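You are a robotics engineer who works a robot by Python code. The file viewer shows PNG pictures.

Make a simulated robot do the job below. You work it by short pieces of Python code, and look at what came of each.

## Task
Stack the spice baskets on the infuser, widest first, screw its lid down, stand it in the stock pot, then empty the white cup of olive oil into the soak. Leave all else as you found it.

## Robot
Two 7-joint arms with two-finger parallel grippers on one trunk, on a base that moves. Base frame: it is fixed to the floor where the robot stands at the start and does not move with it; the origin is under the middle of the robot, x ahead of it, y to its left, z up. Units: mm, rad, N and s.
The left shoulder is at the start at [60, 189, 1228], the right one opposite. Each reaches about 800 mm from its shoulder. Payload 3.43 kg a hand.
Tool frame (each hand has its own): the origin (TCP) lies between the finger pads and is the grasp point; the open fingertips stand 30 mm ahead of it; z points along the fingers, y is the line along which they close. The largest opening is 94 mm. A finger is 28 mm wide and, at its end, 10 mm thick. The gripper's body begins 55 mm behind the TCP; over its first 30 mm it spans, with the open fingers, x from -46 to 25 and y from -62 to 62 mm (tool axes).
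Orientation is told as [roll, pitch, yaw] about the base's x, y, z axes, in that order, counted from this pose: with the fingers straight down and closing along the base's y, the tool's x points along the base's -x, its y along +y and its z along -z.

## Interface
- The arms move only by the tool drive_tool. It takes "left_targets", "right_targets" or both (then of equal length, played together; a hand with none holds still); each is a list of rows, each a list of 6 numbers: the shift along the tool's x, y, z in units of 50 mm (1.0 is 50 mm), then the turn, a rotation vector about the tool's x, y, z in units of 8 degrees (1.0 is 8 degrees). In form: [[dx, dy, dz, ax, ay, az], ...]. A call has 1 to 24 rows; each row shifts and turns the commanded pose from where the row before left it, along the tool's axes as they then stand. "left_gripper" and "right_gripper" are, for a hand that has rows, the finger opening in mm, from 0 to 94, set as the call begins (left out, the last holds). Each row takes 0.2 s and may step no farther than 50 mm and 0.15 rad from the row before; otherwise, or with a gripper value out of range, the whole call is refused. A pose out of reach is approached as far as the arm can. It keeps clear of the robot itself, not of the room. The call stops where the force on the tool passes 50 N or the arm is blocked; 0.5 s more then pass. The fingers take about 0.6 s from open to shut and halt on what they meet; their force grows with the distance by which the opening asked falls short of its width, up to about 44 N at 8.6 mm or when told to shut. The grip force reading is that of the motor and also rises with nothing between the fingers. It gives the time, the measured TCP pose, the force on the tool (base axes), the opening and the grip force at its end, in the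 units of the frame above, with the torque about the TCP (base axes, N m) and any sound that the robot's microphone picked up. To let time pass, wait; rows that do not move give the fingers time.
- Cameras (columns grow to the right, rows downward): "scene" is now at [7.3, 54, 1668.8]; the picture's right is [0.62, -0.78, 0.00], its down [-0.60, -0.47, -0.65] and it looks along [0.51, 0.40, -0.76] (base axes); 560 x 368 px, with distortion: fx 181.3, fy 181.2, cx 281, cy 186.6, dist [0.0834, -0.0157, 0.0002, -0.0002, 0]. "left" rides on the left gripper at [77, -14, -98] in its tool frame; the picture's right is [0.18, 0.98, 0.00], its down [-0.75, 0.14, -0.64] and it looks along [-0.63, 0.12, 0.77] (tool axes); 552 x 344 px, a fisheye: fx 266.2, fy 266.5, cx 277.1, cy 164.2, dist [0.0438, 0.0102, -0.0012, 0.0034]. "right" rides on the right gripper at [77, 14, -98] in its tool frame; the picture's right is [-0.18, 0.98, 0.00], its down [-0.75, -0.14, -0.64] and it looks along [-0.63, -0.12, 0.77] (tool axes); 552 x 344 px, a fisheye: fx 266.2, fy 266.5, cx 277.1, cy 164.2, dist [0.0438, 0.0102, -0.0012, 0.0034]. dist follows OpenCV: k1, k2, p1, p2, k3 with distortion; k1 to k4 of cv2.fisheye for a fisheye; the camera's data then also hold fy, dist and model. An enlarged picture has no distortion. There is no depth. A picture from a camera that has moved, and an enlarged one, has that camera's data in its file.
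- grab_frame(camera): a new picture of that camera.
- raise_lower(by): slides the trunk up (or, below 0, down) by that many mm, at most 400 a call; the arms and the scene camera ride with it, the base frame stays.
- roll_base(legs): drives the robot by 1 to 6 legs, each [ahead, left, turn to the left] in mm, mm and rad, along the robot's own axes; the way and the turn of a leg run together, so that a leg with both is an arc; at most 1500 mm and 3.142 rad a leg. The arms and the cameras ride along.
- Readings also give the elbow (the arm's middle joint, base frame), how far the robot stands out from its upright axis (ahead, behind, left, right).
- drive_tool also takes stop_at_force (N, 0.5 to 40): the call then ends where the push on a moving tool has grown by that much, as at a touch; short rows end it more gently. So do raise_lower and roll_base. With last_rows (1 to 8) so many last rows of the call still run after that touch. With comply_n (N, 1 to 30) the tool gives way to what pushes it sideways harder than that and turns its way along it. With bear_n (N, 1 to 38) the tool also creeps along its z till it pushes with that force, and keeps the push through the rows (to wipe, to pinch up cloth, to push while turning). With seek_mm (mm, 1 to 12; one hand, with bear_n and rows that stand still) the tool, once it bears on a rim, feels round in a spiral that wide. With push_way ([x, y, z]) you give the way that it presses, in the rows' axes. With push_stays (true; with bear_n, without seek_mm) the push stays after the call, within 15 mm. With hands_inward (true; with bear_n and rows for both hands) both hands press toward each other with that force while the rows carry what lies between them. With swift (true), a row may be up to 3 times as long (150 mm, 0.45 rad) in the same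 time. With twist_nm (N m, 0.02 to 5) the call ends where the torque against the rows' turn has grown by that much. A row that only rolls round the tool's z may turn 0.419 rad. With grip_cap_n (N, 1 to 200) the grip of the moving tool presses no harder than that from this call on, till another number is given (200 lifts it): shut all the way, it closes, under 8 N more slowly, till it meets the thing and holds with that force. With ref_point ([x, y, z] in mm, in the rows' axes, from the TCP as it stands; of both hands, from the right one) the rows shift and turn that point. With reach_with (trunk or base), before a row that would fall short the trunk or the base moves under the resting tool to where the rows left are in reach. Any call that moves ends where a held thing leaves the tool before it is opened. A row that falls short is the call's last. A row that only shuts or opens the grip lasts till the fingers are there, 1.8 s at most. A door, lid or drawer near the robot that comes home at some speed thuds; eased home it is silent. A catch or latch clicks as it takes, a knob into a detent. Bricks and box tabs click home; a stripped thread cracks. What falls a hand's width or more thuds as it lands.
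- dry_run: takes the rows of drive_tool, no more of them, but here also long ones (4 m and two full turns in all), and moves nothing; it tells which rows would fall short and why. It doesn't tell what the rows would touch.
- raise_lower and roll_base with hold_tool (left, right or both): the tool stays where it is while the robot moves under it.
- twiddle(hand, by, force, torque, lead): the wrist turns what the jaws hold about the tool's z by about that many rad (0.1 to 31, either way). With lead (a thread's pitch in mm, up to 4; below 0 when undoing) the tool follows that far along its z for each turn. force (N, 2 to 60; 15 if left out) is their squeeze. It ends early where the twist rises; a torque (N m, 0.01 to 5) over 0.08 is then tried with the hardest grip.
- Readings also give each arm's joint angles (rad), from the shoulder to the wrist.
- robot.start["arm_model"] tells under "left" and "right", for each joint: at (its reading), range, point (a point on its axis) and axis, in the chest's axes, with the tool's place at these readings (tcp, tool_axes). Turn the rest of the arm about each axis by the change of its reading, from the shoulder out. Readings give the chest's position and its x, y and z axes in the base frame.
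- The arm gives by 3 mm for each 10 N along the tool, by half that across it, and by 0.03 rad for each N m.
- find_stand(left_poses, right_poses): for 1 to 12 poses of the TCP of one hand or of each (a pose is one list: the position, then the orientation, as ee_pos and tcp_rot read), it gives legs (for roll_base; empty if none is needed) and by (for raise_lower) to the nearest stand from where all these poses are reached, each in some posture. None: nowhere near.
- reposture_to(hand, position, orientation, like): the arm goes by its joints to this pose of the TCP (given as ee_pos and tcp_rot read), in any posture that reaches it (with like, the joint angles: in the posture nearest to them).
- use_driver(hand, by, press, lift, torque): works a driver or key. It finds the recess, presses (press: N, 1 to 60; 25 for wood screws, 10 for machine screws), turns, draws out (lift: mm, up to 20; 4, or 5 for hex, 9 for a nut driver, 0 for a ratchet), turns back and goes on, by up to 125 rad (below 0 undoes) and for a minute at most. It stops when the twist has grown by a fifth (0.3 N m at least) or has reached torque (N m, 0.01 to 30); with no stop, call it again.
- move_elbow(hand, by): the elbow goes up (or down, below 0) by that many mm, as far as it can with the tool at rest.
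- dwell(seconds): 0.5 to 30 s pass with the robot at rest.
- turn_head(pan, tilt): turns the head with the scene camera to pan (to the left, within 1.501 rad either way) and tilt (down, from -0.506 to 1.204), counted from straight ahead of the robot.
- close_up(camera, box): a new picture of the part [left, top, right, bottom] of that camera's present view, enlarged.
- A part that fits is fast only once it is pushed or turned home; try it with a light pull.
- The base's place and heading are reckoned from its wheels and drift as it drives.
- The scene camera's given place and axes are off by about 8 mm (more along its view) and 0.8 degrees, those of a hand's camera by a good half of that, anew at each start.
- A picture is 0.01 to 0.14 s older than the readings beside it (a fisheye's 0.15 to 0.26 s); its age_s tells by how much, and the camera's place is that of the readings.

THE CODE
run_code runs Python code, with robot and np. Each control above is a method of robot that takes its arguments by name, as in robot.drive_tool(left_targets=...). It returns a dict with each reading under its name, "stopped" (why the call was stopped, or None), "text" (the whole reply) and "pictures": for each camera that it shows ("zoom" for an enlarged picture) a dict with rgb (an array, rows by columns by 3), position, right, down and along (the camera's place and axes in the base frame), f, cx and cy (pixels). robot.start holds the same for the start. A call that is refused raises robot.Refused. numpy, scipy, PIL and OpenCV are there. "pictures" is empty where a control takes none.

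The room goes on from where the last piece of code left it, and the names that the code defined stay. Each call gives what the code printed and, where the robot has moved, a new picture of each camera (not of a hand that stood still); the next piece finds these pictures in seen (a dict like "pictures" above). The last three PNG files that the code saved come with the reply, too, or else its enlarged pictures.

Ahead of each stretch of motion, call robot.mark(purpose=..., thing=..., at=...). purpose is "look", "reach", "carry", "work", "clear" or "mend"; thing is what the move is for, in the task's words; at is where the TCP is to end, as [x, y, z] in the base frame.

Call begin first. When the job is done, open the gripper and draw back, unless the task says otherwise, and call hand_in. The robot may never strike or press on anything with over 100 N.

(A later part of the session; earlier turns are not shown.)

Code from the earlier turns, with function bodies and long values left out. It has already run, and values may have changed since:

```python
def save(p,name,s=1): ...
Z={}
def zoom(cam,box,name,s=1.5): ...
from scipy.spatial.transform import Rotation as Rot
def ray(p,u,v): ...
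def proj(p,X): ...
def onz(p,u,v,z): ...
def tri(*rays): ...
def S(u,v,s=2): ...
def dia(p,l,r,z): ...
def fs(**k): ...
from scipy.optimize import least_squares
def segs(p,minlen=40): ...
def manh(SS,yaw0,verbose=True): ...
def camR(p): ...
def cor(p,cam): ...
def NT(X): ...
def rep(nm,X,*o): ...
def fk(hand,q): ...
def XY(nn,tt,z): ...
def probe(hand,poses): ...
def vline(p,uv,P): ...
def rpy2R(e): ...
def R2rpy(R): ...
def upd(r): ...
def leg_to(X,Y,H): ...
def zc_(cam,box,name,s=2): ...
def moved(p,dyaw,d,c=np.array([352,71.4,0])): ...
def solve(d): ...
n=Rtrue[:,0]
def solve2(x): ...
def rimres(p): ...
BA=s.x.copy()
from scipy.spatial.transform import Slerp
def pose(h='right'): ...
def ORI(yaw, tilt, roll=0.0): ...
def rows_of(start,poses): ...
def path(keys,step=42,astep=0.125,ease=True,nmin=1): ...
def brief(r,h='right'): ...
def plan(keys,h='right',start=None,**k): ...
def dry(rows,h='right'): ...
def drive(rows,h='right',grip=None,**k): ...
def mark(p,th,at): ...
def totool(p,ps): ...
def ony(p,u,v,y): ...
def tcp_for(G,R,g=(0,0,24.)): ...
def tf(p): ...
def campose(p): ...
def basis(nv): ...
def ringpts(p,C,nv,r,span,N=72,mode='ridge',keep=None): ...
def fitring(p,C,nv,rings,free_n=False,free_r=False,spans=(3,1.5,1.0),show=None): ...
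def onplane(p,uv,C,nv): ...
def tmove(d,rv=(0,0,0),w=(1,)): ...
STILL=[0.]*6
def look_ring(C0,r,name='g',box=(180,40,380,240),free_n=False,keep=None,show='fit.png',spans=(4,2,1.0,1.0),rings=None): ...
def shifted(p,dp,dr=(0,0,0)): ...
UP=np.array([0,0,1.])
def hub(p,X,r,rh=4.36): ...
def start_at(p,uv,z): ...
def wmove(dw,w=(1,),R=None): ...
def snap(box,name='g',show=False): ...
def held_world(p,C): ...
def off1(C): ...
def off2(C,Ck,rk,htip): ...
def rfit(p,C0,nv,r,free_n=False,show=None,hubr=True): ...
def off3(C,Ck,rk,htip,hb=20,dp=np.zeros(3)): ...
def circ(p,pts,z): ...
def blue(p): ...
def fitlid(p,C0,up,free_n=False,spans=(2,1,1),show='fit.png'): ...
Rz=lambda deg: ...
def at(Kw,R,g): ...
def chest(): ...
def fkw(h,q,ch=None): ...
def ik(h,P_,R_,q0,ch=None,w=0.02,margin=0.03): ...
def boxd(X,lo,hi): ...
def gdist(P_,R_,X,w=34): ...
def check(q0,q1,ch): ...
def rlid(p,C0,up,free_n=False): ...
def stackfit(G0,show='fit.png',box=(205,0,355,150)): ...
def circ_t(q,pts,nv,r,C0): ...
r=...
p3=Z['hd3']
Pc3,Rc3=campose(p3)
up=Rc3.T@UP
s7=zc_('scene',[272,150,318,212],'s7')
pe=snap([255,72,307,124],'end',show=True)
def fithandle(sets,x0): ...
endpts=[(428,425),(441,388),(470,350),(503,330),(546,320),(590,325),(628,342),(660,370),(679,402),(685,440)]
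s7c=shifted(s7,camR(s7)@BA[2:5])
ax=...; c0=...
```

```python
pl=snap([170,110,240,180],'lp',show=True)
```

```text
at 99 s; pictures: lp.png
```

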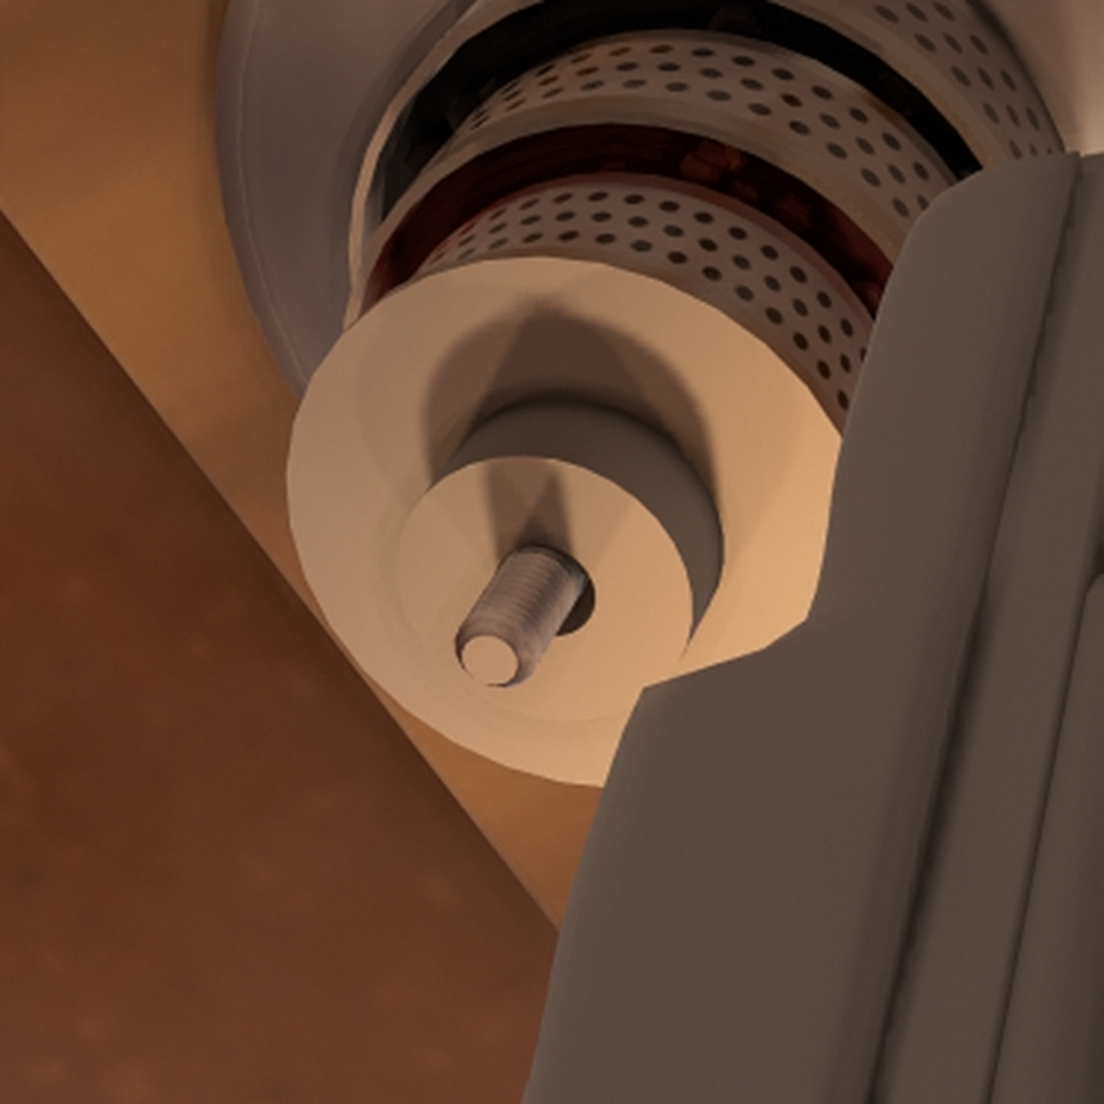

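```python
fl=[(287,480),(300,400),(345,330),(400,287),(470,262),(545,256),(620,267),(700,299),(770,352),(828,420),(295,560),(325,625),(380,690),(450,742),(530,775),(600,786)]
q=tf(pl);F,e=circ_t(q,fl,up,22.35,Rc3.T@(XY(1121,170,993)-Pc3));print('flange',NT(Pc3+Rc3@F),e)
for h in (21,22,23): print(h,NT(Rc3@(onplane(q,S(490,659),F+h*up,up)-F)))
print('knob',NT(Rc3@(circ_t(q,[(430,490),(470,463),(520,456),(580,466),(640,500),(680,555),(692,620)],up,10.93,F+10*up)[0]-F)))
c0,ax,x,e=fithandle([(tf(p3),[(375,1000),(466,1051),(574,1055),(670,1020),(727,955)],0,15,1),(tf(p3),[(410,541),(499,499),(606,505),(692,559)],None,15,1),(tf(pe),endpts,123.5,None,1)],[3,0,-1,-.15,0,27.5,7])
END=c0+ax*123.5;print(END,np.degrees(ax))
TIP=Pc3+Rc3@onplane(q,S(490,659),F+22*up,up);print('tip',NT(TIP),'end now',NT(Pc3+Rc3@END))
```

```text
flange [1120.2  166.9  993.5] 0.2739000570275216
21 [ 0.4  0.5 21. ]
22 [ 0.6 -0.  22. ]
23 [ 0.9 -0.6 23. ]
knob [-0.4  0.5  8.6]
[-15.4   0.3 118.3] [-9.   0.1 56.6]
tip [1120.8  166.9 1015.5] end now [1139.6   58.9 1030.3]
at 99 s; pictures: none, as the robot has not moved
```

```python
Pn,Rn=pose()
R1=ORI(170,-9)
aw=R1@ax;R1=Rot.from_rotvec(np.cross(aw,-UP)).as_matrix()@R1
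tgt=TIP+(Pn-Pc3)*0.5+[0,0,7]
keys=[at(tgt+XY(4,-30,8),Rz(-2)@R1,END),at(tgt,R1,END)]
mark('carry',"infuser's screw handle",at(tgt-[0,0,9],R1,END)[0])
r=drive(plan(keys,step=25)+[STILL]*3)
pm=snap([240,55,320,135],'al',show=True)
```

```text
t 101.4 stop None NT [1118.3  168.  1142.5] rpy [ -0.5   9.1 169.9] F [0.5, -0.6, -0.6] T [-0.01, 0.02, 0.0] w 29.4 16.6 q [1.41, 1.148, -0.099, 1.319, -0.075, 0.621, -2.738] chest 1402.3
    ["right joints allow a turn about the tool's z of: [5.585, -0.175]"]
at 101 s; pictures: scene, right, al.png
```

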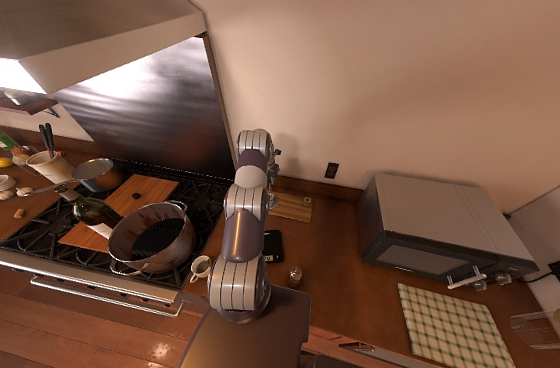

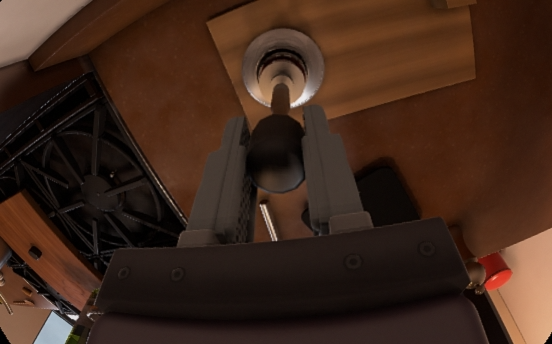

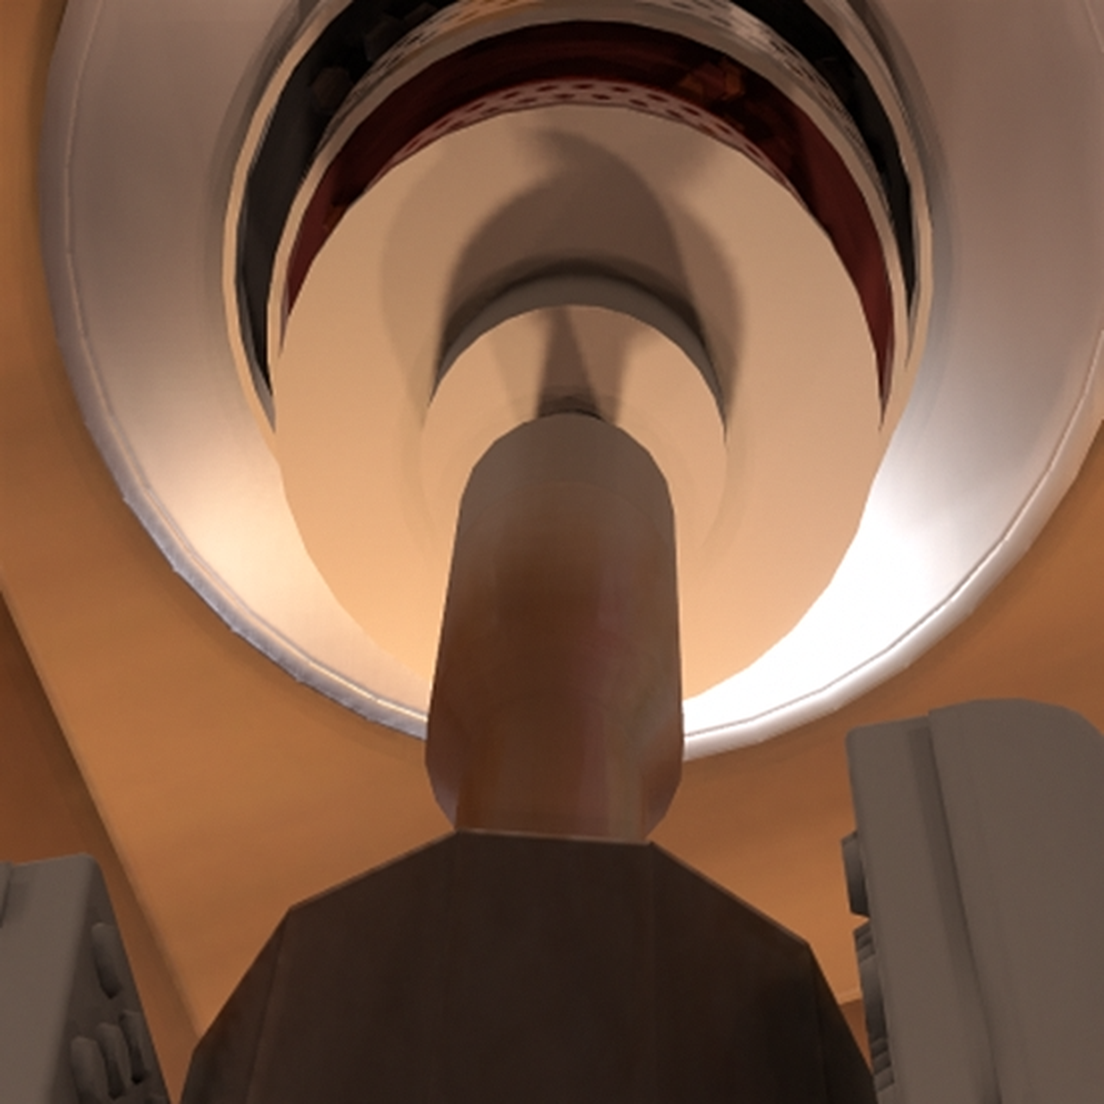

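```python
def align(show='fit.png',F0=None):
    pm=snap([240,55,320,135],'al');q=tf(pm);Pc,Rc=campose(pm);up=Rc.T@UP
    F0=END-29*up if F0 is None else F0
    F,nv,rs,e=fitring(q,F0,up,[(22.35,0,'down',lambda u:u[0]>0.12),(10.93,10,'down',lambda u:u[0]>0.3)],spans=(2.5,1.5,1,0.7),show=show)
    tip=F+22*up+Rc.T@XY(0.5,0.4,0);d=tip-END;print('flange',F,rs,round(e,3),'tip-end tool',d,'world',NT(Rc@d));return d,F,up
d,F,up=align()
pm=Z['al'];q=tf(pm)
fl2=[(288,320),(312,262),(352,203),(410,154),(490,115),(580,103),(670,120),(750,160),(815,222),(860,298),(880,390),(283,490),(305,550),(345,615),(400,662),(862,515),(832,580),(790,633),(740,672)]
F2,e=circ_t(q,fl2,up,22.35,F);print(F2,e)
print('end check',circ_t(q,[(462,500),(472,470),(497,440),(530,420),(566,412),(603,419),(635,440),(660,470),(674,512)],ax,x[6],END))
```

```text
flange [-21.7   0.2 148.5] [22.35, np.float64(10.913976145205853)] 0.029 tip-end tool [-2.4 -0.8  8.6] world [-0.9  1.1 -8.8]
[-21.5   0.2 147.9] 0.1535900112252797
end check (array([-16.5,   0. , 120.9]), np.float64(0.09318619867560862))
at 101 s; pictures: fit.png
```

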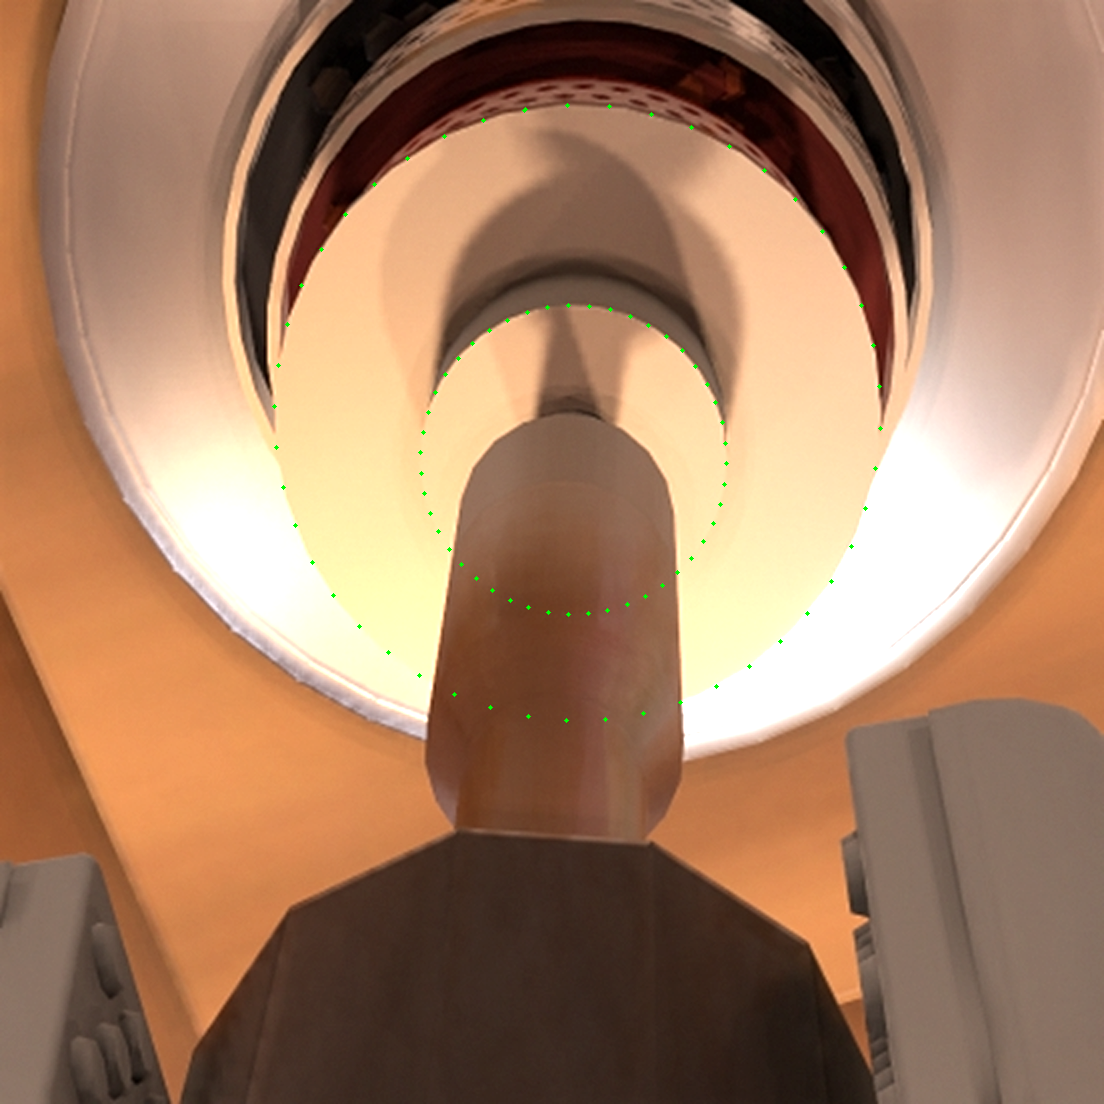

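```python
END=np.array([-15.8,0.1,119.3])
r=drive(wmove(XY(-0.7,0.9,-4))+[STILL]*3)
d,F,up=align(F0=F+4*up,show=None)
Pn,Rn=pose();dw=Rn@d
if np.linalg.norm(dw[:2])<1.6:
    r=drive(wmove([dw[0]*.8,dw[1]*.8,-1.5])+wmove([0,0,-15],w=[1]*10),stop_at_force=3)
    r=upd(robot.dwell(seconds=0.5));brief(r)
    print('went',NT(pose()[0]-Pn))
    d,F,up=align(F0=F+up*(Pn[2]-pose()[0][2]))
```

```text
t 102.3 stop None NT [1116.9  169.9 1136.9] rpy [ -0.5   9.1 169.9] F [0.8, -0.3, -0.8] T [0.02, 0.02, -0.02] w 29.4 16.9 q [1.407, 1.155, -0.096, 1.319, -0.079, 0.611, -2.733] chest 1402.3
    ["right joints allow a turn about the tool's z of: [5.585, -0.175]"]
flange [-19.4   1.3 143.9] [22.35, np.float64(10.928929407912692)] 0.036 tip-end tool [0.3 0.5 3. ] world [ 0.6 -0.6 -2.9]
t 105.0 stop stopped in row 11 (right hand): the force on the tool changed by as much as was asked; the commanded pose now lies on the row's line, as far along as the tool got NT [1118.   169.6 1127.4] rpy [ -0.4   9.1 169.9] F [0.6, 2.1, 0.6] T [-0.06, 0.01, 0.0] w 29.4 16.9 q [1.408, 1.183, -0.091, 1.297, -0.08, 0.604, -2.733] chest 1402.3
    ["right joints allow a turn about the tool's z of: [5.585, -0.175]", "stopped in row 11 (right hand): the force on the tool changed by as much as was asked; the commanded pose now lies on the row's line, as far along as the tool got"]
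t 105.5 stop None NT [1117.7  169.2 1127.5] rpy [ -0.5   9.1 169.9] F [-0.9, 1.6, 1.4] T [0.06, -0.01, -0.02] w 29.4 16.3 q [1.41, 1.178, -0.089, 1.302, -0.077, 0.597, -2.737] chest 1402.3
went [ 0.8 -0.6 -9.4]
flange [-18.7   0.6 132.8] [22.35, np.float64(10.907166575540563)] 0.032 tip-end tool [ 1.  -0.1 -8.1] world [-0.3  0.1  8.2]
at 106 s; pictures: scene, right, fit.png
```

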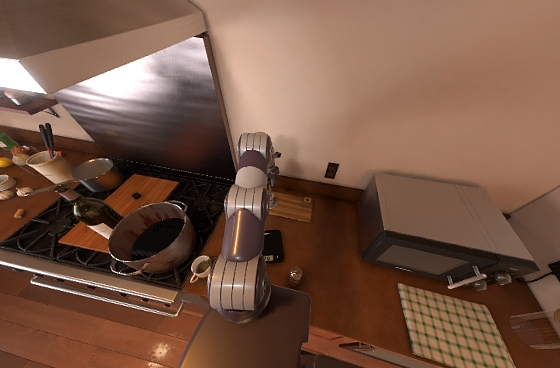

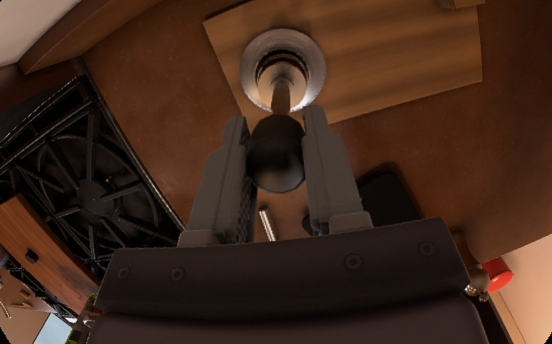

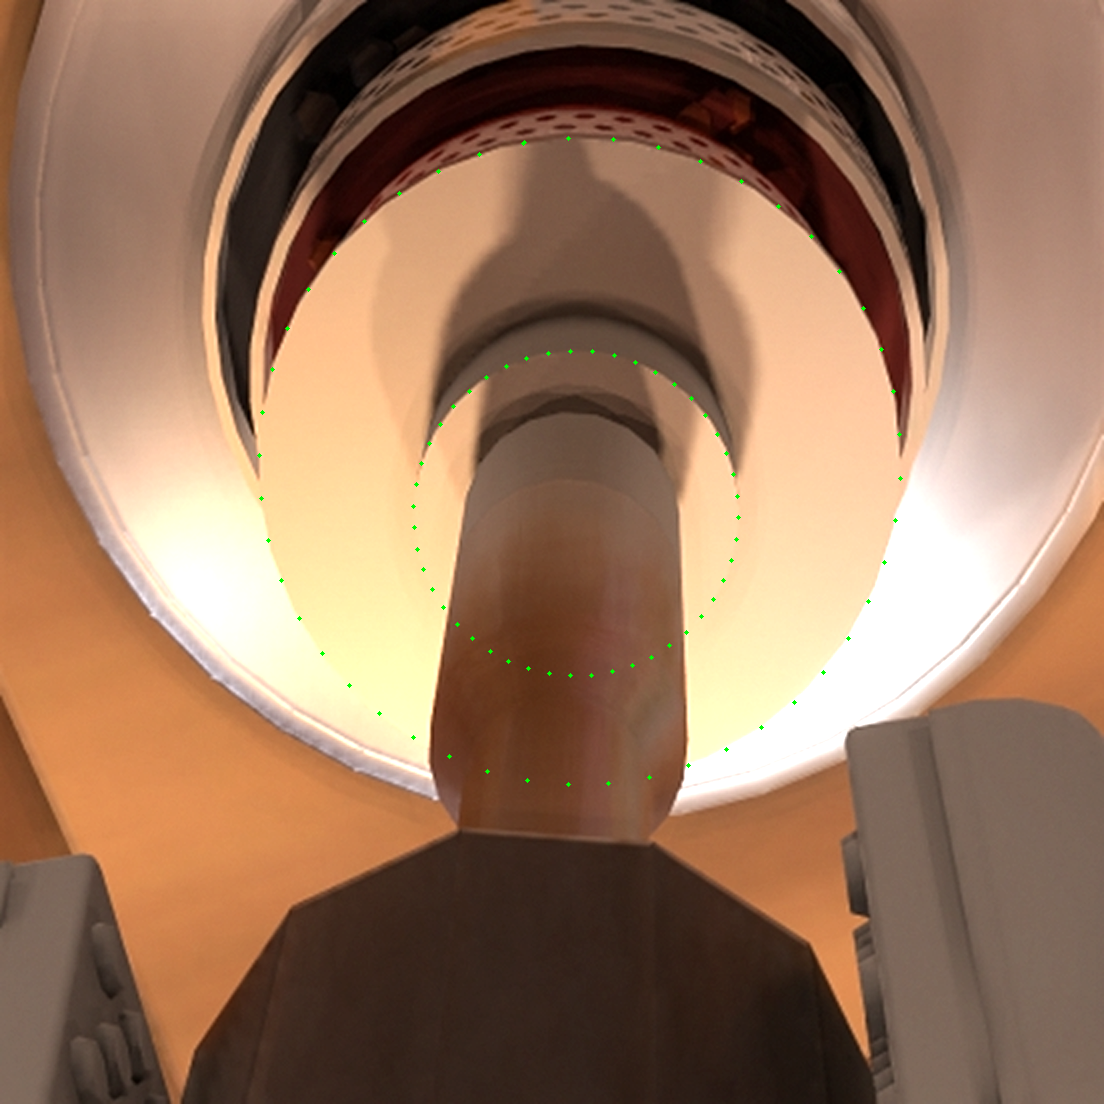

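```python
Pn,Rn=pose();Rn=campose(Z['al'])[1];up=Rn.T@UP
axis_pt=F+Rn.T@XY(0.5,0.4,0)
Cc=np.array([1.7,0,10.2]);A=axis_pt+up*((Cc-axis_pt)@up);print(A,np.degrees(up))
Aw=Pn+Rn@A;RV=ORI(170,0)
mark('work',"infuser's screw handle",Aw-RV@[0,0,10.2])
Rs=Slerp([0,1],Rot.from_matrix([Rn,RV]))
ps=[at(Aw,Rs(s_).as_matrix(),A+(np.array([0,0,10.2])-A)*s_) for s_ in (0.1,0.3,0.55,0.8,0.95,1)]
rows=[STILL]+rows_of((Pn,Rn),ps)+[STILL]*3;dry(rows)
r=drive(rows,grip=0,grip_cap_n=3)
p=snap([220,30,340,200],'hd4',show=True)
```

```text
[ 1.2 -1.  10.1] [  9.   -0.5 -56.6]
10 rows: every row is in reach
t 107.7 stop None NT [1121.8  169.5 1126.1] rpy [   0.     0.2 -189.9] F [-1.3, 1.0, 0.9] T [0.09, 0.06, -0.02] w 29.5 5.5 q [1.424, 1.314, -0.152, 1.077, -0.002, 0.899, -2.815] chest 1402.3
    ["right joints allow a turn about the tool's z of: [5.76, -0.175]"]
at 108 s; pictures: scene, right, hd4.png
```

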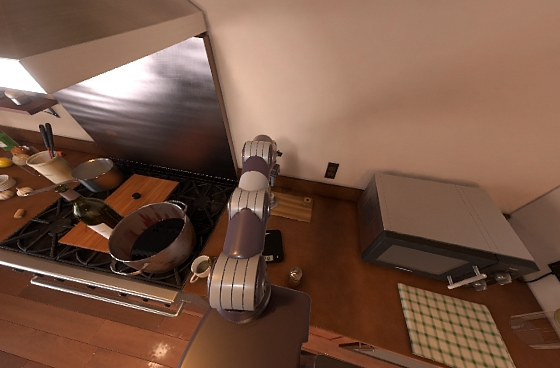

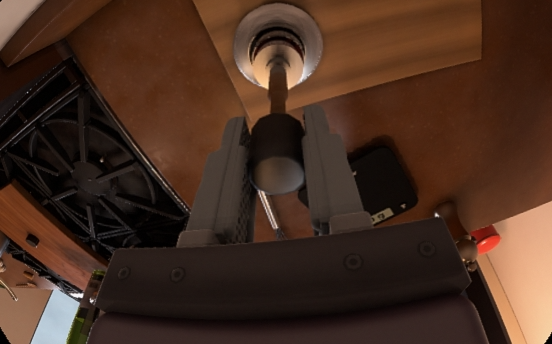

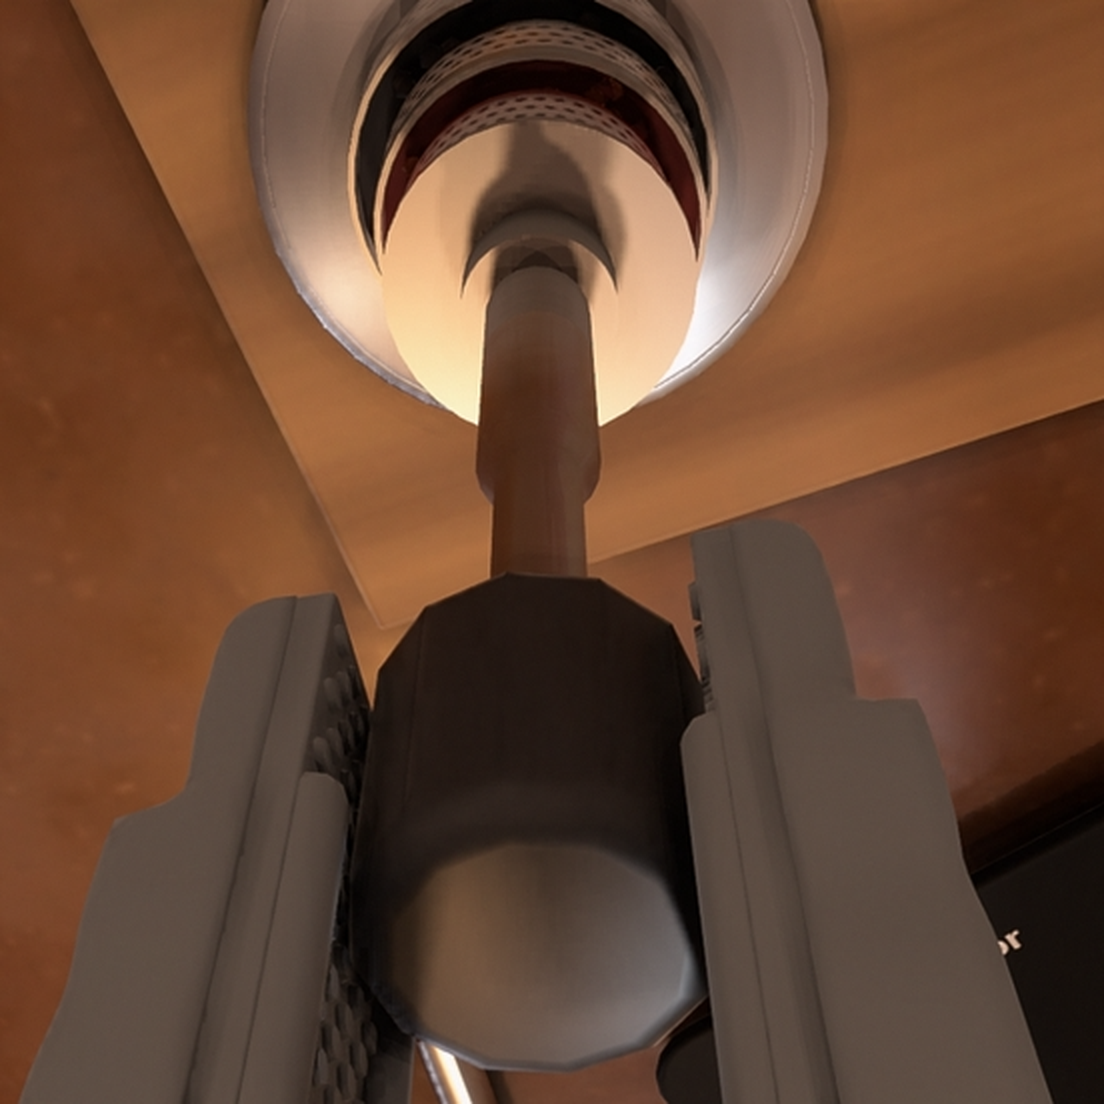

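```python
def lidfit(F0,show='fit.png',box=(238,25,318,105)):
    pm=snap(box,'al');q=tf(pm);Pc,Rc=campose(pm);up=Rc.T@UP
    best=None
    for s_ in ([0,0,0],[2,0,0],[-2,0,0],[0,0,3],[0,0,-3],[0,2,0],[0,-2,0]):
        o=fitring(q,np.array(F0)+s_,up,[(22.35,0,'down',lambda u:u[0]>0.12),(10.93,10,'down',lambda u:u[0]>0.3)],spans=(2.5,1.5,1,0.7))
        sc_=o[3]+abs(o[2][1]-10.92)
        if best is None or sc_<best[0]:best=(sc_,o)
        if sc_<0.07:break
    F,nv,rs,e=fitring(q,best[1][0],up,[(22.35,0,'down',lambda u:u[0]>0.12),(10.93,10,'down',lambda u:u[0]>0.3)],spans=(0.7,),show=show)
    print('flange',F,round(best[0],3),'world',NT(Pc+Rc@F),'up',np.degrees(up)[:2]);return F
F=lidfit([0,0,134])
p4=Z['hd4']
c0,ax,x,e=fithandle([(tf(p4),[(415,1037),(490,1069),(581,1070),(660,1040),(708,992)],0,15,1),(tf(p4),[(379,666),(425,607),(506,573),(601,579),(673,626)],None,15,1),(tf(p4),[(486,308),(494,291),(515,272),(539,265),(562,271),(580,287),(589,310)],124,None,1)],[1,0,-3,0,0,27.5,7])
print(c0,np.degrees(ax)[:2],x[5:],e,'end',c0+124*ax)
```

```text
flange [ -0.4   0.2 134.6] 0.032 world [1121.1  169.1  992.3] up [0.2 0.1]
[ 1.5  0.1 -4.4] [-0.2  0.1] [28.1  7. ] 0.4363438798157464 end [  1.1   0.3 119.6]
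at 108 s; pictures: fit.png
```

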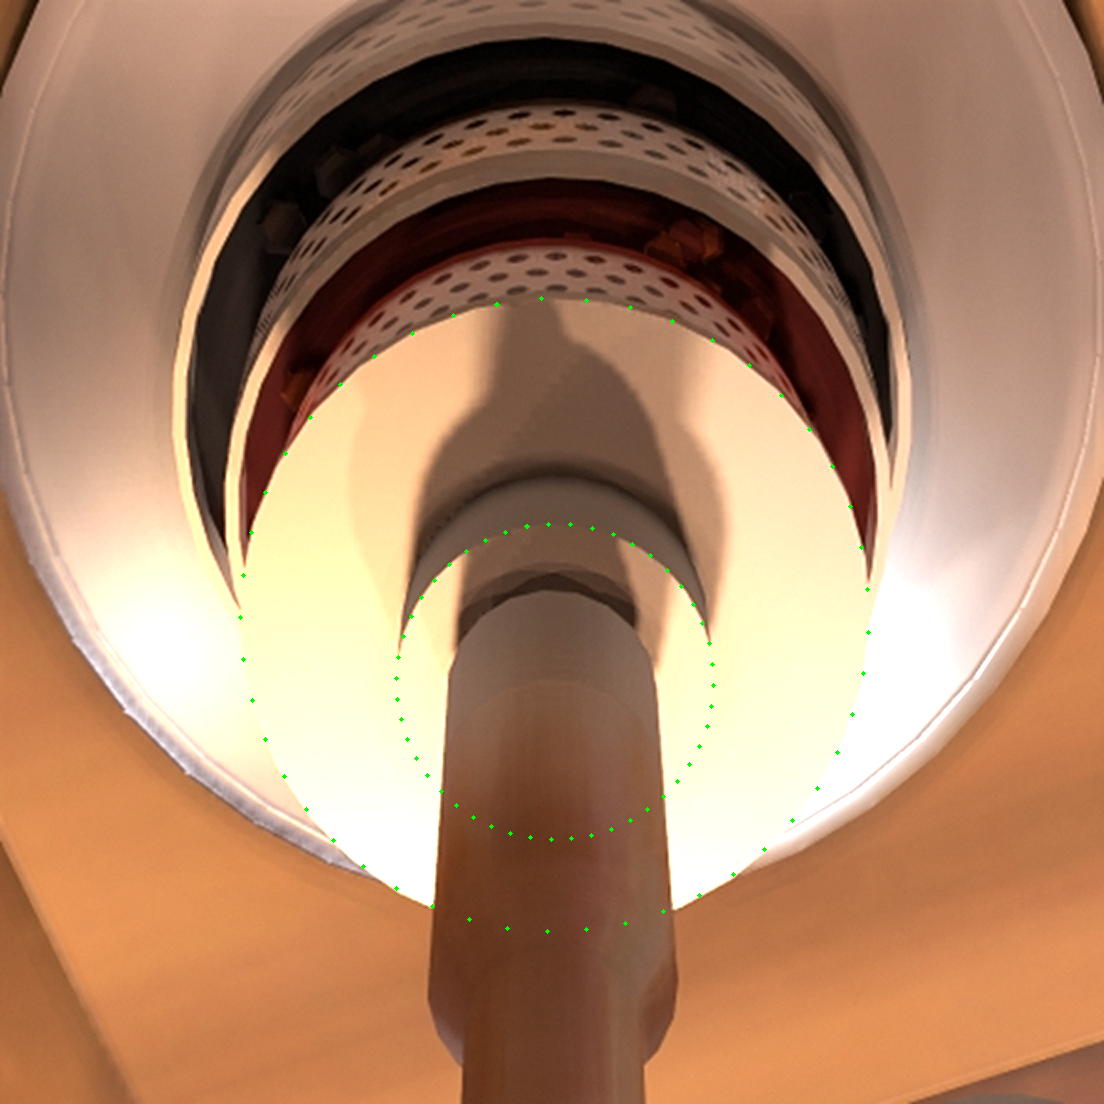

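```python
mark('work',"infuser's screw handle",pose()[0]-[0,0,5])
z0=pose()[0][2]
r=drive([STILL],grip=0,grip_cap_n=15)
roll=lambda a_:[0,0,0,0,0,float(np.degrees(a_)/8)]
rows=[roll(0.15)]+[roll(0.34)]*15+[roll(0.15)]
try: r=drive(rows,bear_n=4,twist_nm=0.15,ref_point=[0.9,0.1,0])
except robot.Refused as ex:
    print(ex);r=drive(rows,bear_n=4,twist_nm=0.15)
r=upd(robot.dwell(seconds=0.5));brief(r)
F=lidfit([0,0,133.5])
```

```text
t 108.1 stop None NT [1121.9  169.3 1126.2] rpy [   0.     0.1 -189.9] F [-1.5, 2.1, 1.2] T [0.04, -0.02, 0.02] w 29.4 12.3 q [1.426, 1.316, -0.154, 1.073, 0.0, 0.902, -2.817] chest 1402.3
    ["right joints allow a turn about the tool's z of: [5.76, -0.175]"]
t 112.0 stop None NT [1122.7  168.4 1126. ] rpy [   0.2    0.1 -139.7] F [2.0, 0.2, 3.6] T [0.03, 0.02, 0.02] w 29.0 12.5 q [1.426, 1.262, -0.033, 1.002, -0.002, 0.908, 2.59] chest 1402.3
    ["right joints allow a turn about the tool's z of: [0.349, -5.585]"]
t 112.5 stop None NT [1122.7  168.4 1126. ] rpy [   0.2    0.1 -139.8] F [1.2, 1.4, 2.8] T [0.04, 0.02, -0.01] w 29.0 12.3 q [1.426, 1.262, -0.033, 1.002, -0.003, 0.908, 2.59] chest 1402.3
flange [  1.   -0.2 132.6] 0.039 world [1123.5  168.5  993.6] up [0.1 0.1]
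at 112 s; pictures: scene, right, fit.png
```

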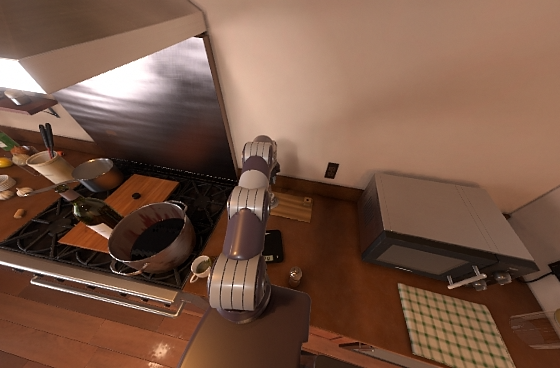

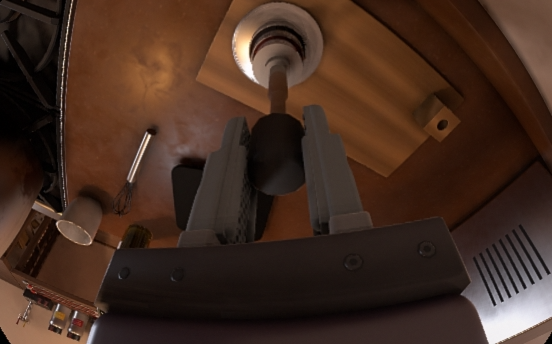

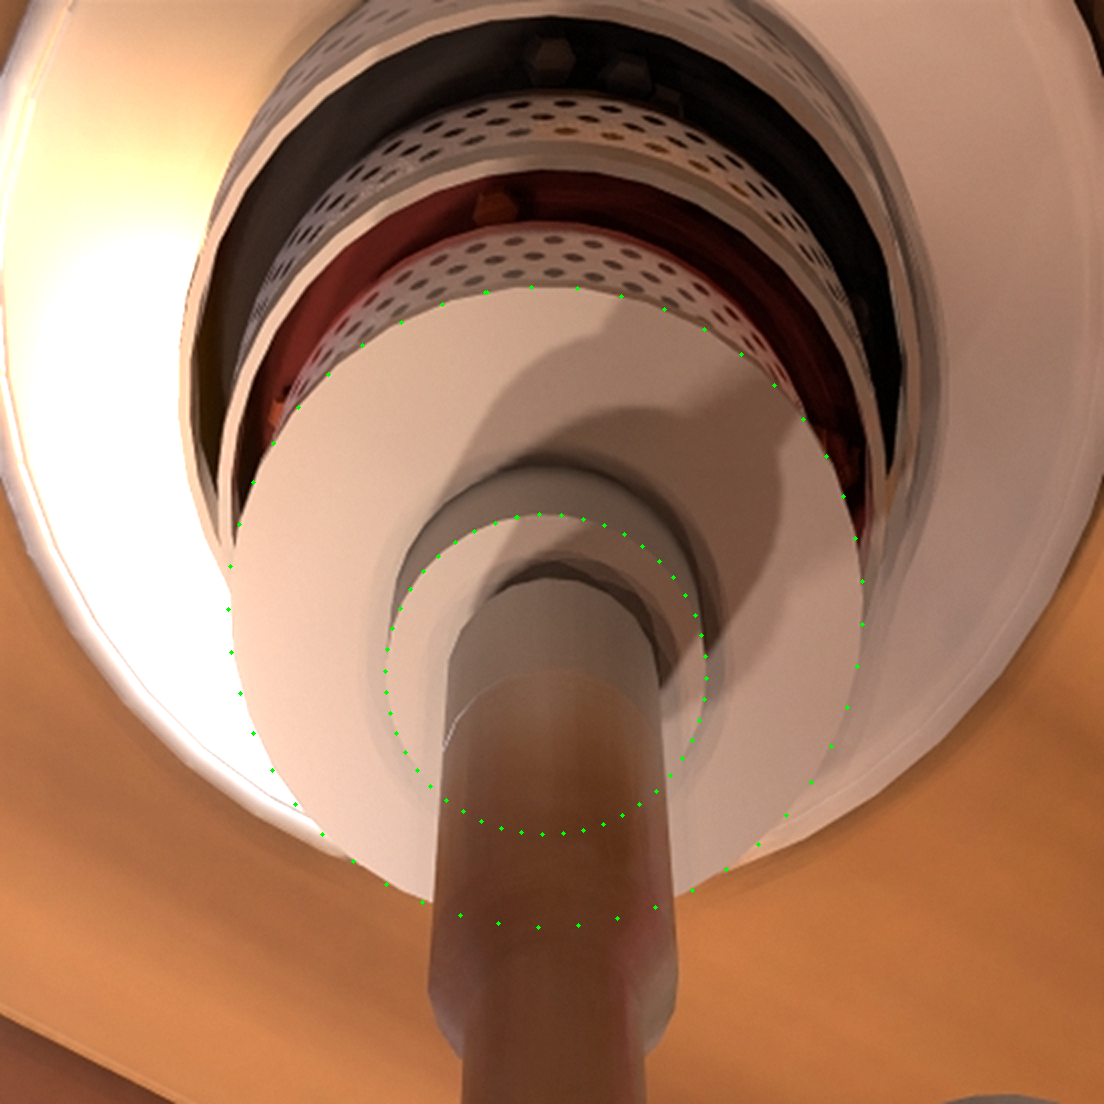

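```python
pA=snap([215,0,345,110],'before')
r=upd(robot.twiddle(hand='right',by=19,force=15,lead=1.0));brief(r)
r=upd(robot.dwell(seconds=0.5));brief(r)
F=lidfit([0.5,0,130])
p=snap([220,30,340,200],'hd5',show=True)
```

```text
t 171.0 stop None NT [1122.   168.7 1124.5] rpy [  -0.3    0.4 -140.3] F [0.5, -0.3, 0.4] T [0.02, 0.03, -0.03] w 45.2 0.0 q [1.431, 1.168, 0.197, 0.838, 0.01, 0.935, 2.588] chest 1402.3
    ['fingers rolled: 15.708', 'strokes: 6']
t 171.5 stop None NT [1122.   168.7 1124.5] rpy [  -0.3    0.4 -140.3] F [-0.8, -0.4, 0.3] T [0.02, 0.02, -0.01] w 45.2 0.1 q [1.431, 1.168, 0.197, 0.838, 0.01, 0.935, 2.588] chest 1402.3
flange [  0.4   0.3 130.9] 0.065 world [1122.7  168.   994.7] up [ 0.4 -0.2]
at 172 s; pictures: scene, right, fit.png, hd5.png
```

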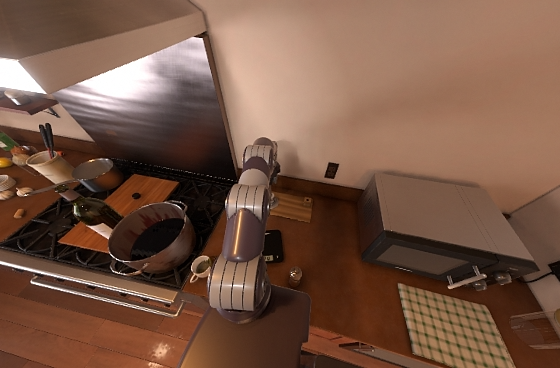

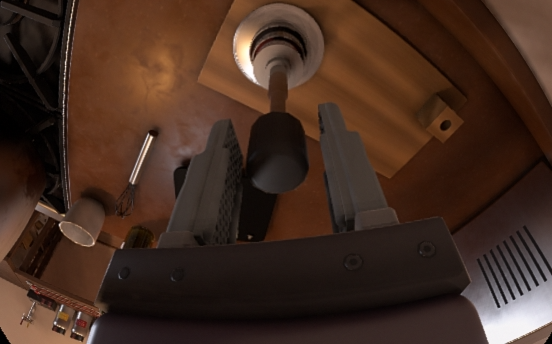

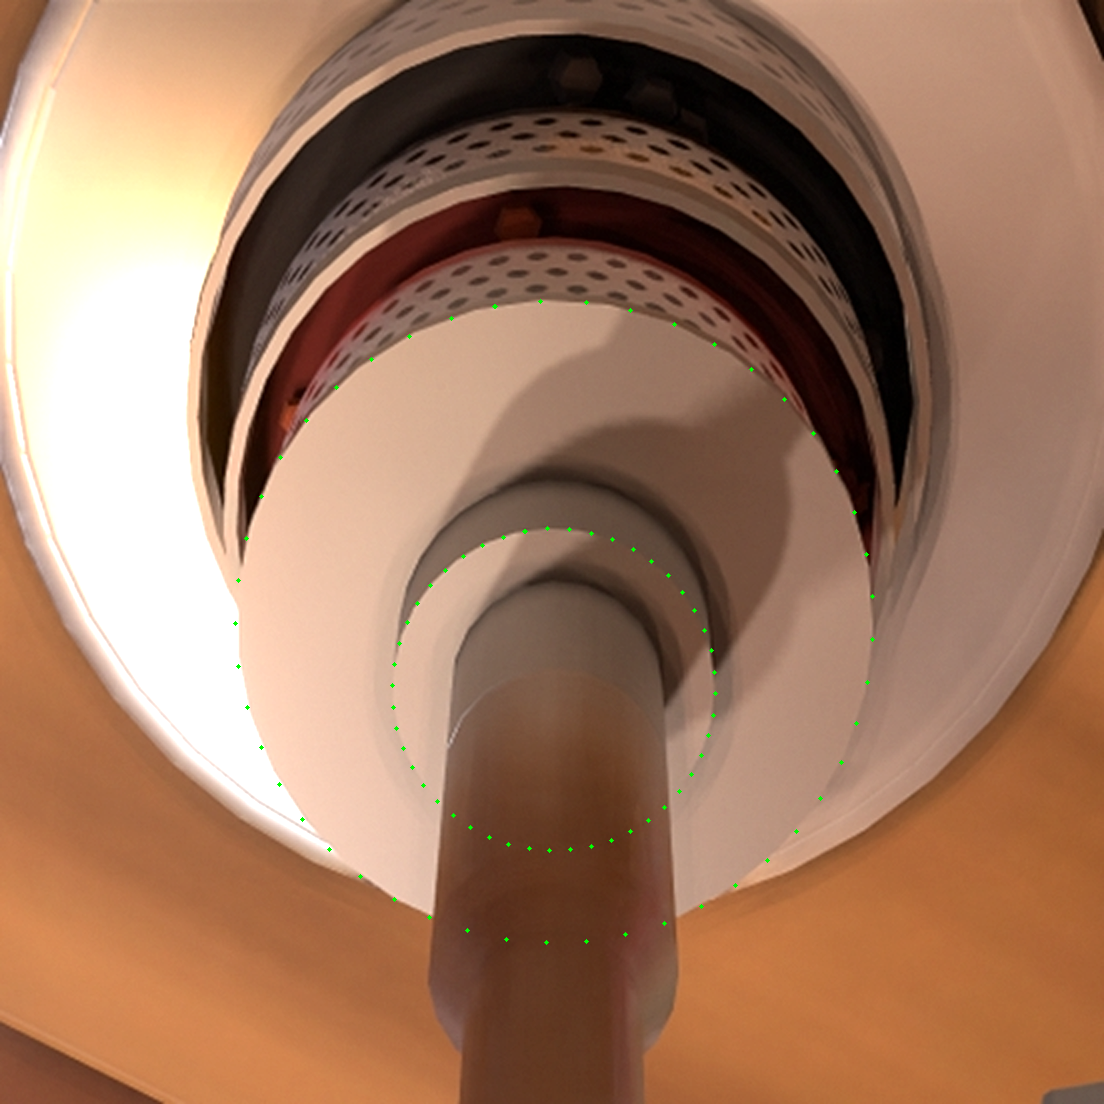

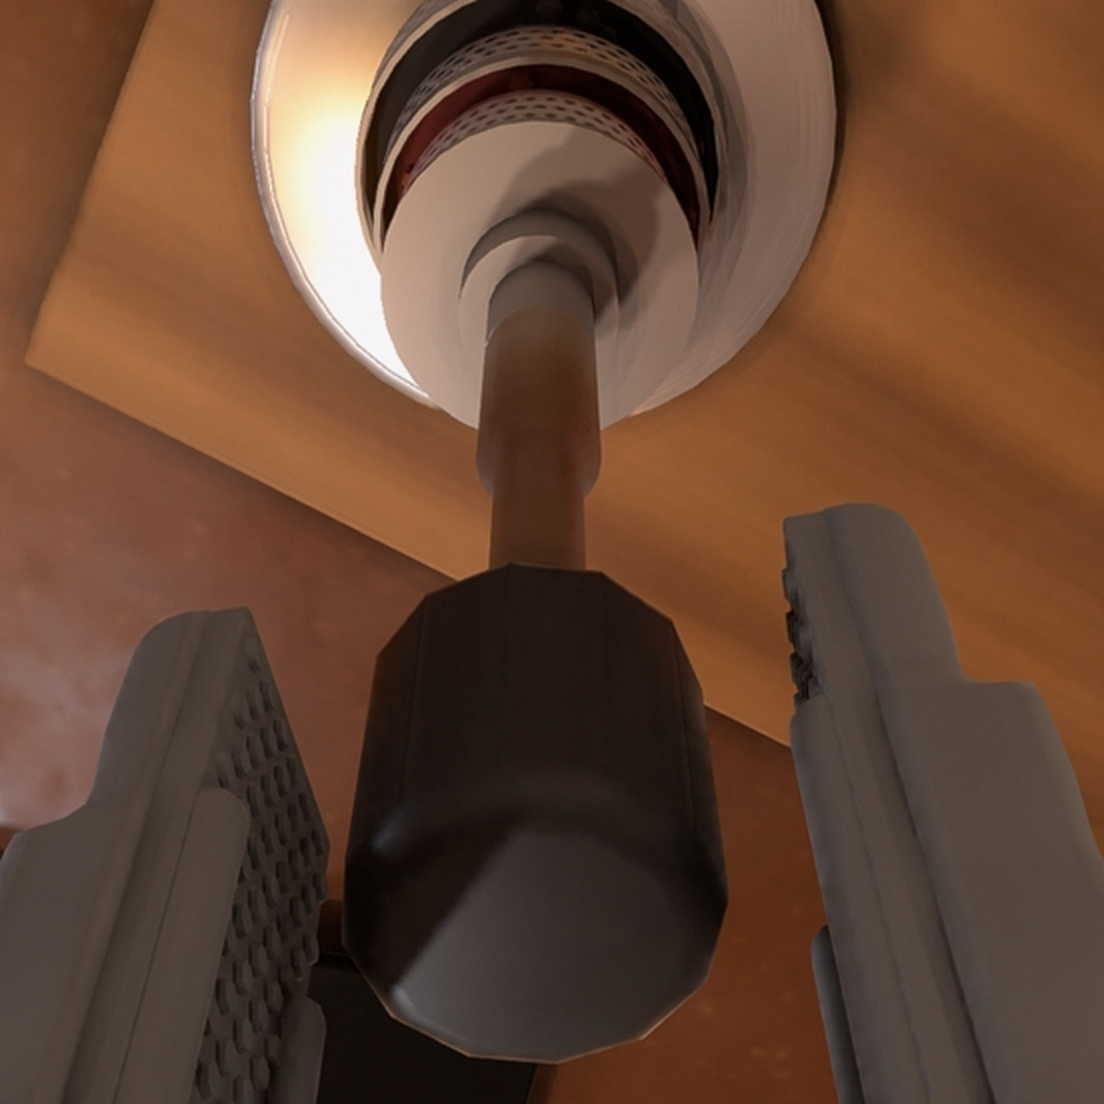

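```python
r=drive([roll(-0.2)]+[roll(-0.41)]*12+[roll(-0.2)],grip=40)
r=drive([STILL],grip=0,grip_cap_n=25)
z0=pose()[0][2]
rows=[roll(0.12)]+[roll(0.24)]*21+[roll(0.12)]
r=drive(rows,bear_n=6,twist_nm=0.1)
r=upd(robot.dwell(seconds=0.5));brief(r)
F=lidfit([0.5,0,130])
```

```text
t 174.8 stop None NT [1121.9  168.4 1125.3] rpy [ -0.6   0.1 164.7] F [0.0, -0.2, -0.8] T [0.0, 0.01, -0.01] w 39.9 0.0 q [1.431, 1.161, 0.213, 0.826, 0.01, 0.935, -2.737] chest 1402.3
    ["right joints allow a turn about the tool's z of: [5.585, -0.175]"]
t 175.9 stop None NT [1122.3  168.7 1125.1] rpy [ -0.3  -0.1 164.3] F [-1.0, -1.4, 0.6] T [0.01, -0.03, 0.0] w 29.0 25.9 q [1.429, 1.173, 0.206, 0.813, 0.007, 0.948, -2.724] chest 1402.3
    ["right joints allow a turn about the tool's z of: [5.585, -0.175]"]
t 181.2 stop stopped in row 18 (right hand): the torque grew by the amount asked; the commanded pose is now the measured one NT [1124.9  169.1 1124.1] rpy [  0.2  -0.1 -69.8] F [-0.6, 0.7, 0.5] T [-0.02, 0.19, -0.01] w 29.0 26.0 q [1.429, 1.176, 0.202, 0.812, 0.0, 0.948, 1.365] chest 1402.2
    ["right joints allow a turn about the tool's z of: [1.571, -4.363]", 'stopped in row 18 (right hand): the torque grew by the amount asked; the commanded pose is now the measured one']
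t 181.7 stop None NT [1125.   169.  1124.1] rpy [  0.1  -0.1 -69.8] F [-1.9, 0.3, 0.3] T [-0.03, 0.17, -0.02] w 29.0 25.9 q [1.428, 1.178, 0.201, 0.81, 0.0, 0.949, 1.365] chest 1402.3
flange [  0.6  -0.5 130.7] 0.064 world [1124.2  168.6  994.4] up [0.  0.2]
at 182 s; pictures: scene, right, fit.png
```

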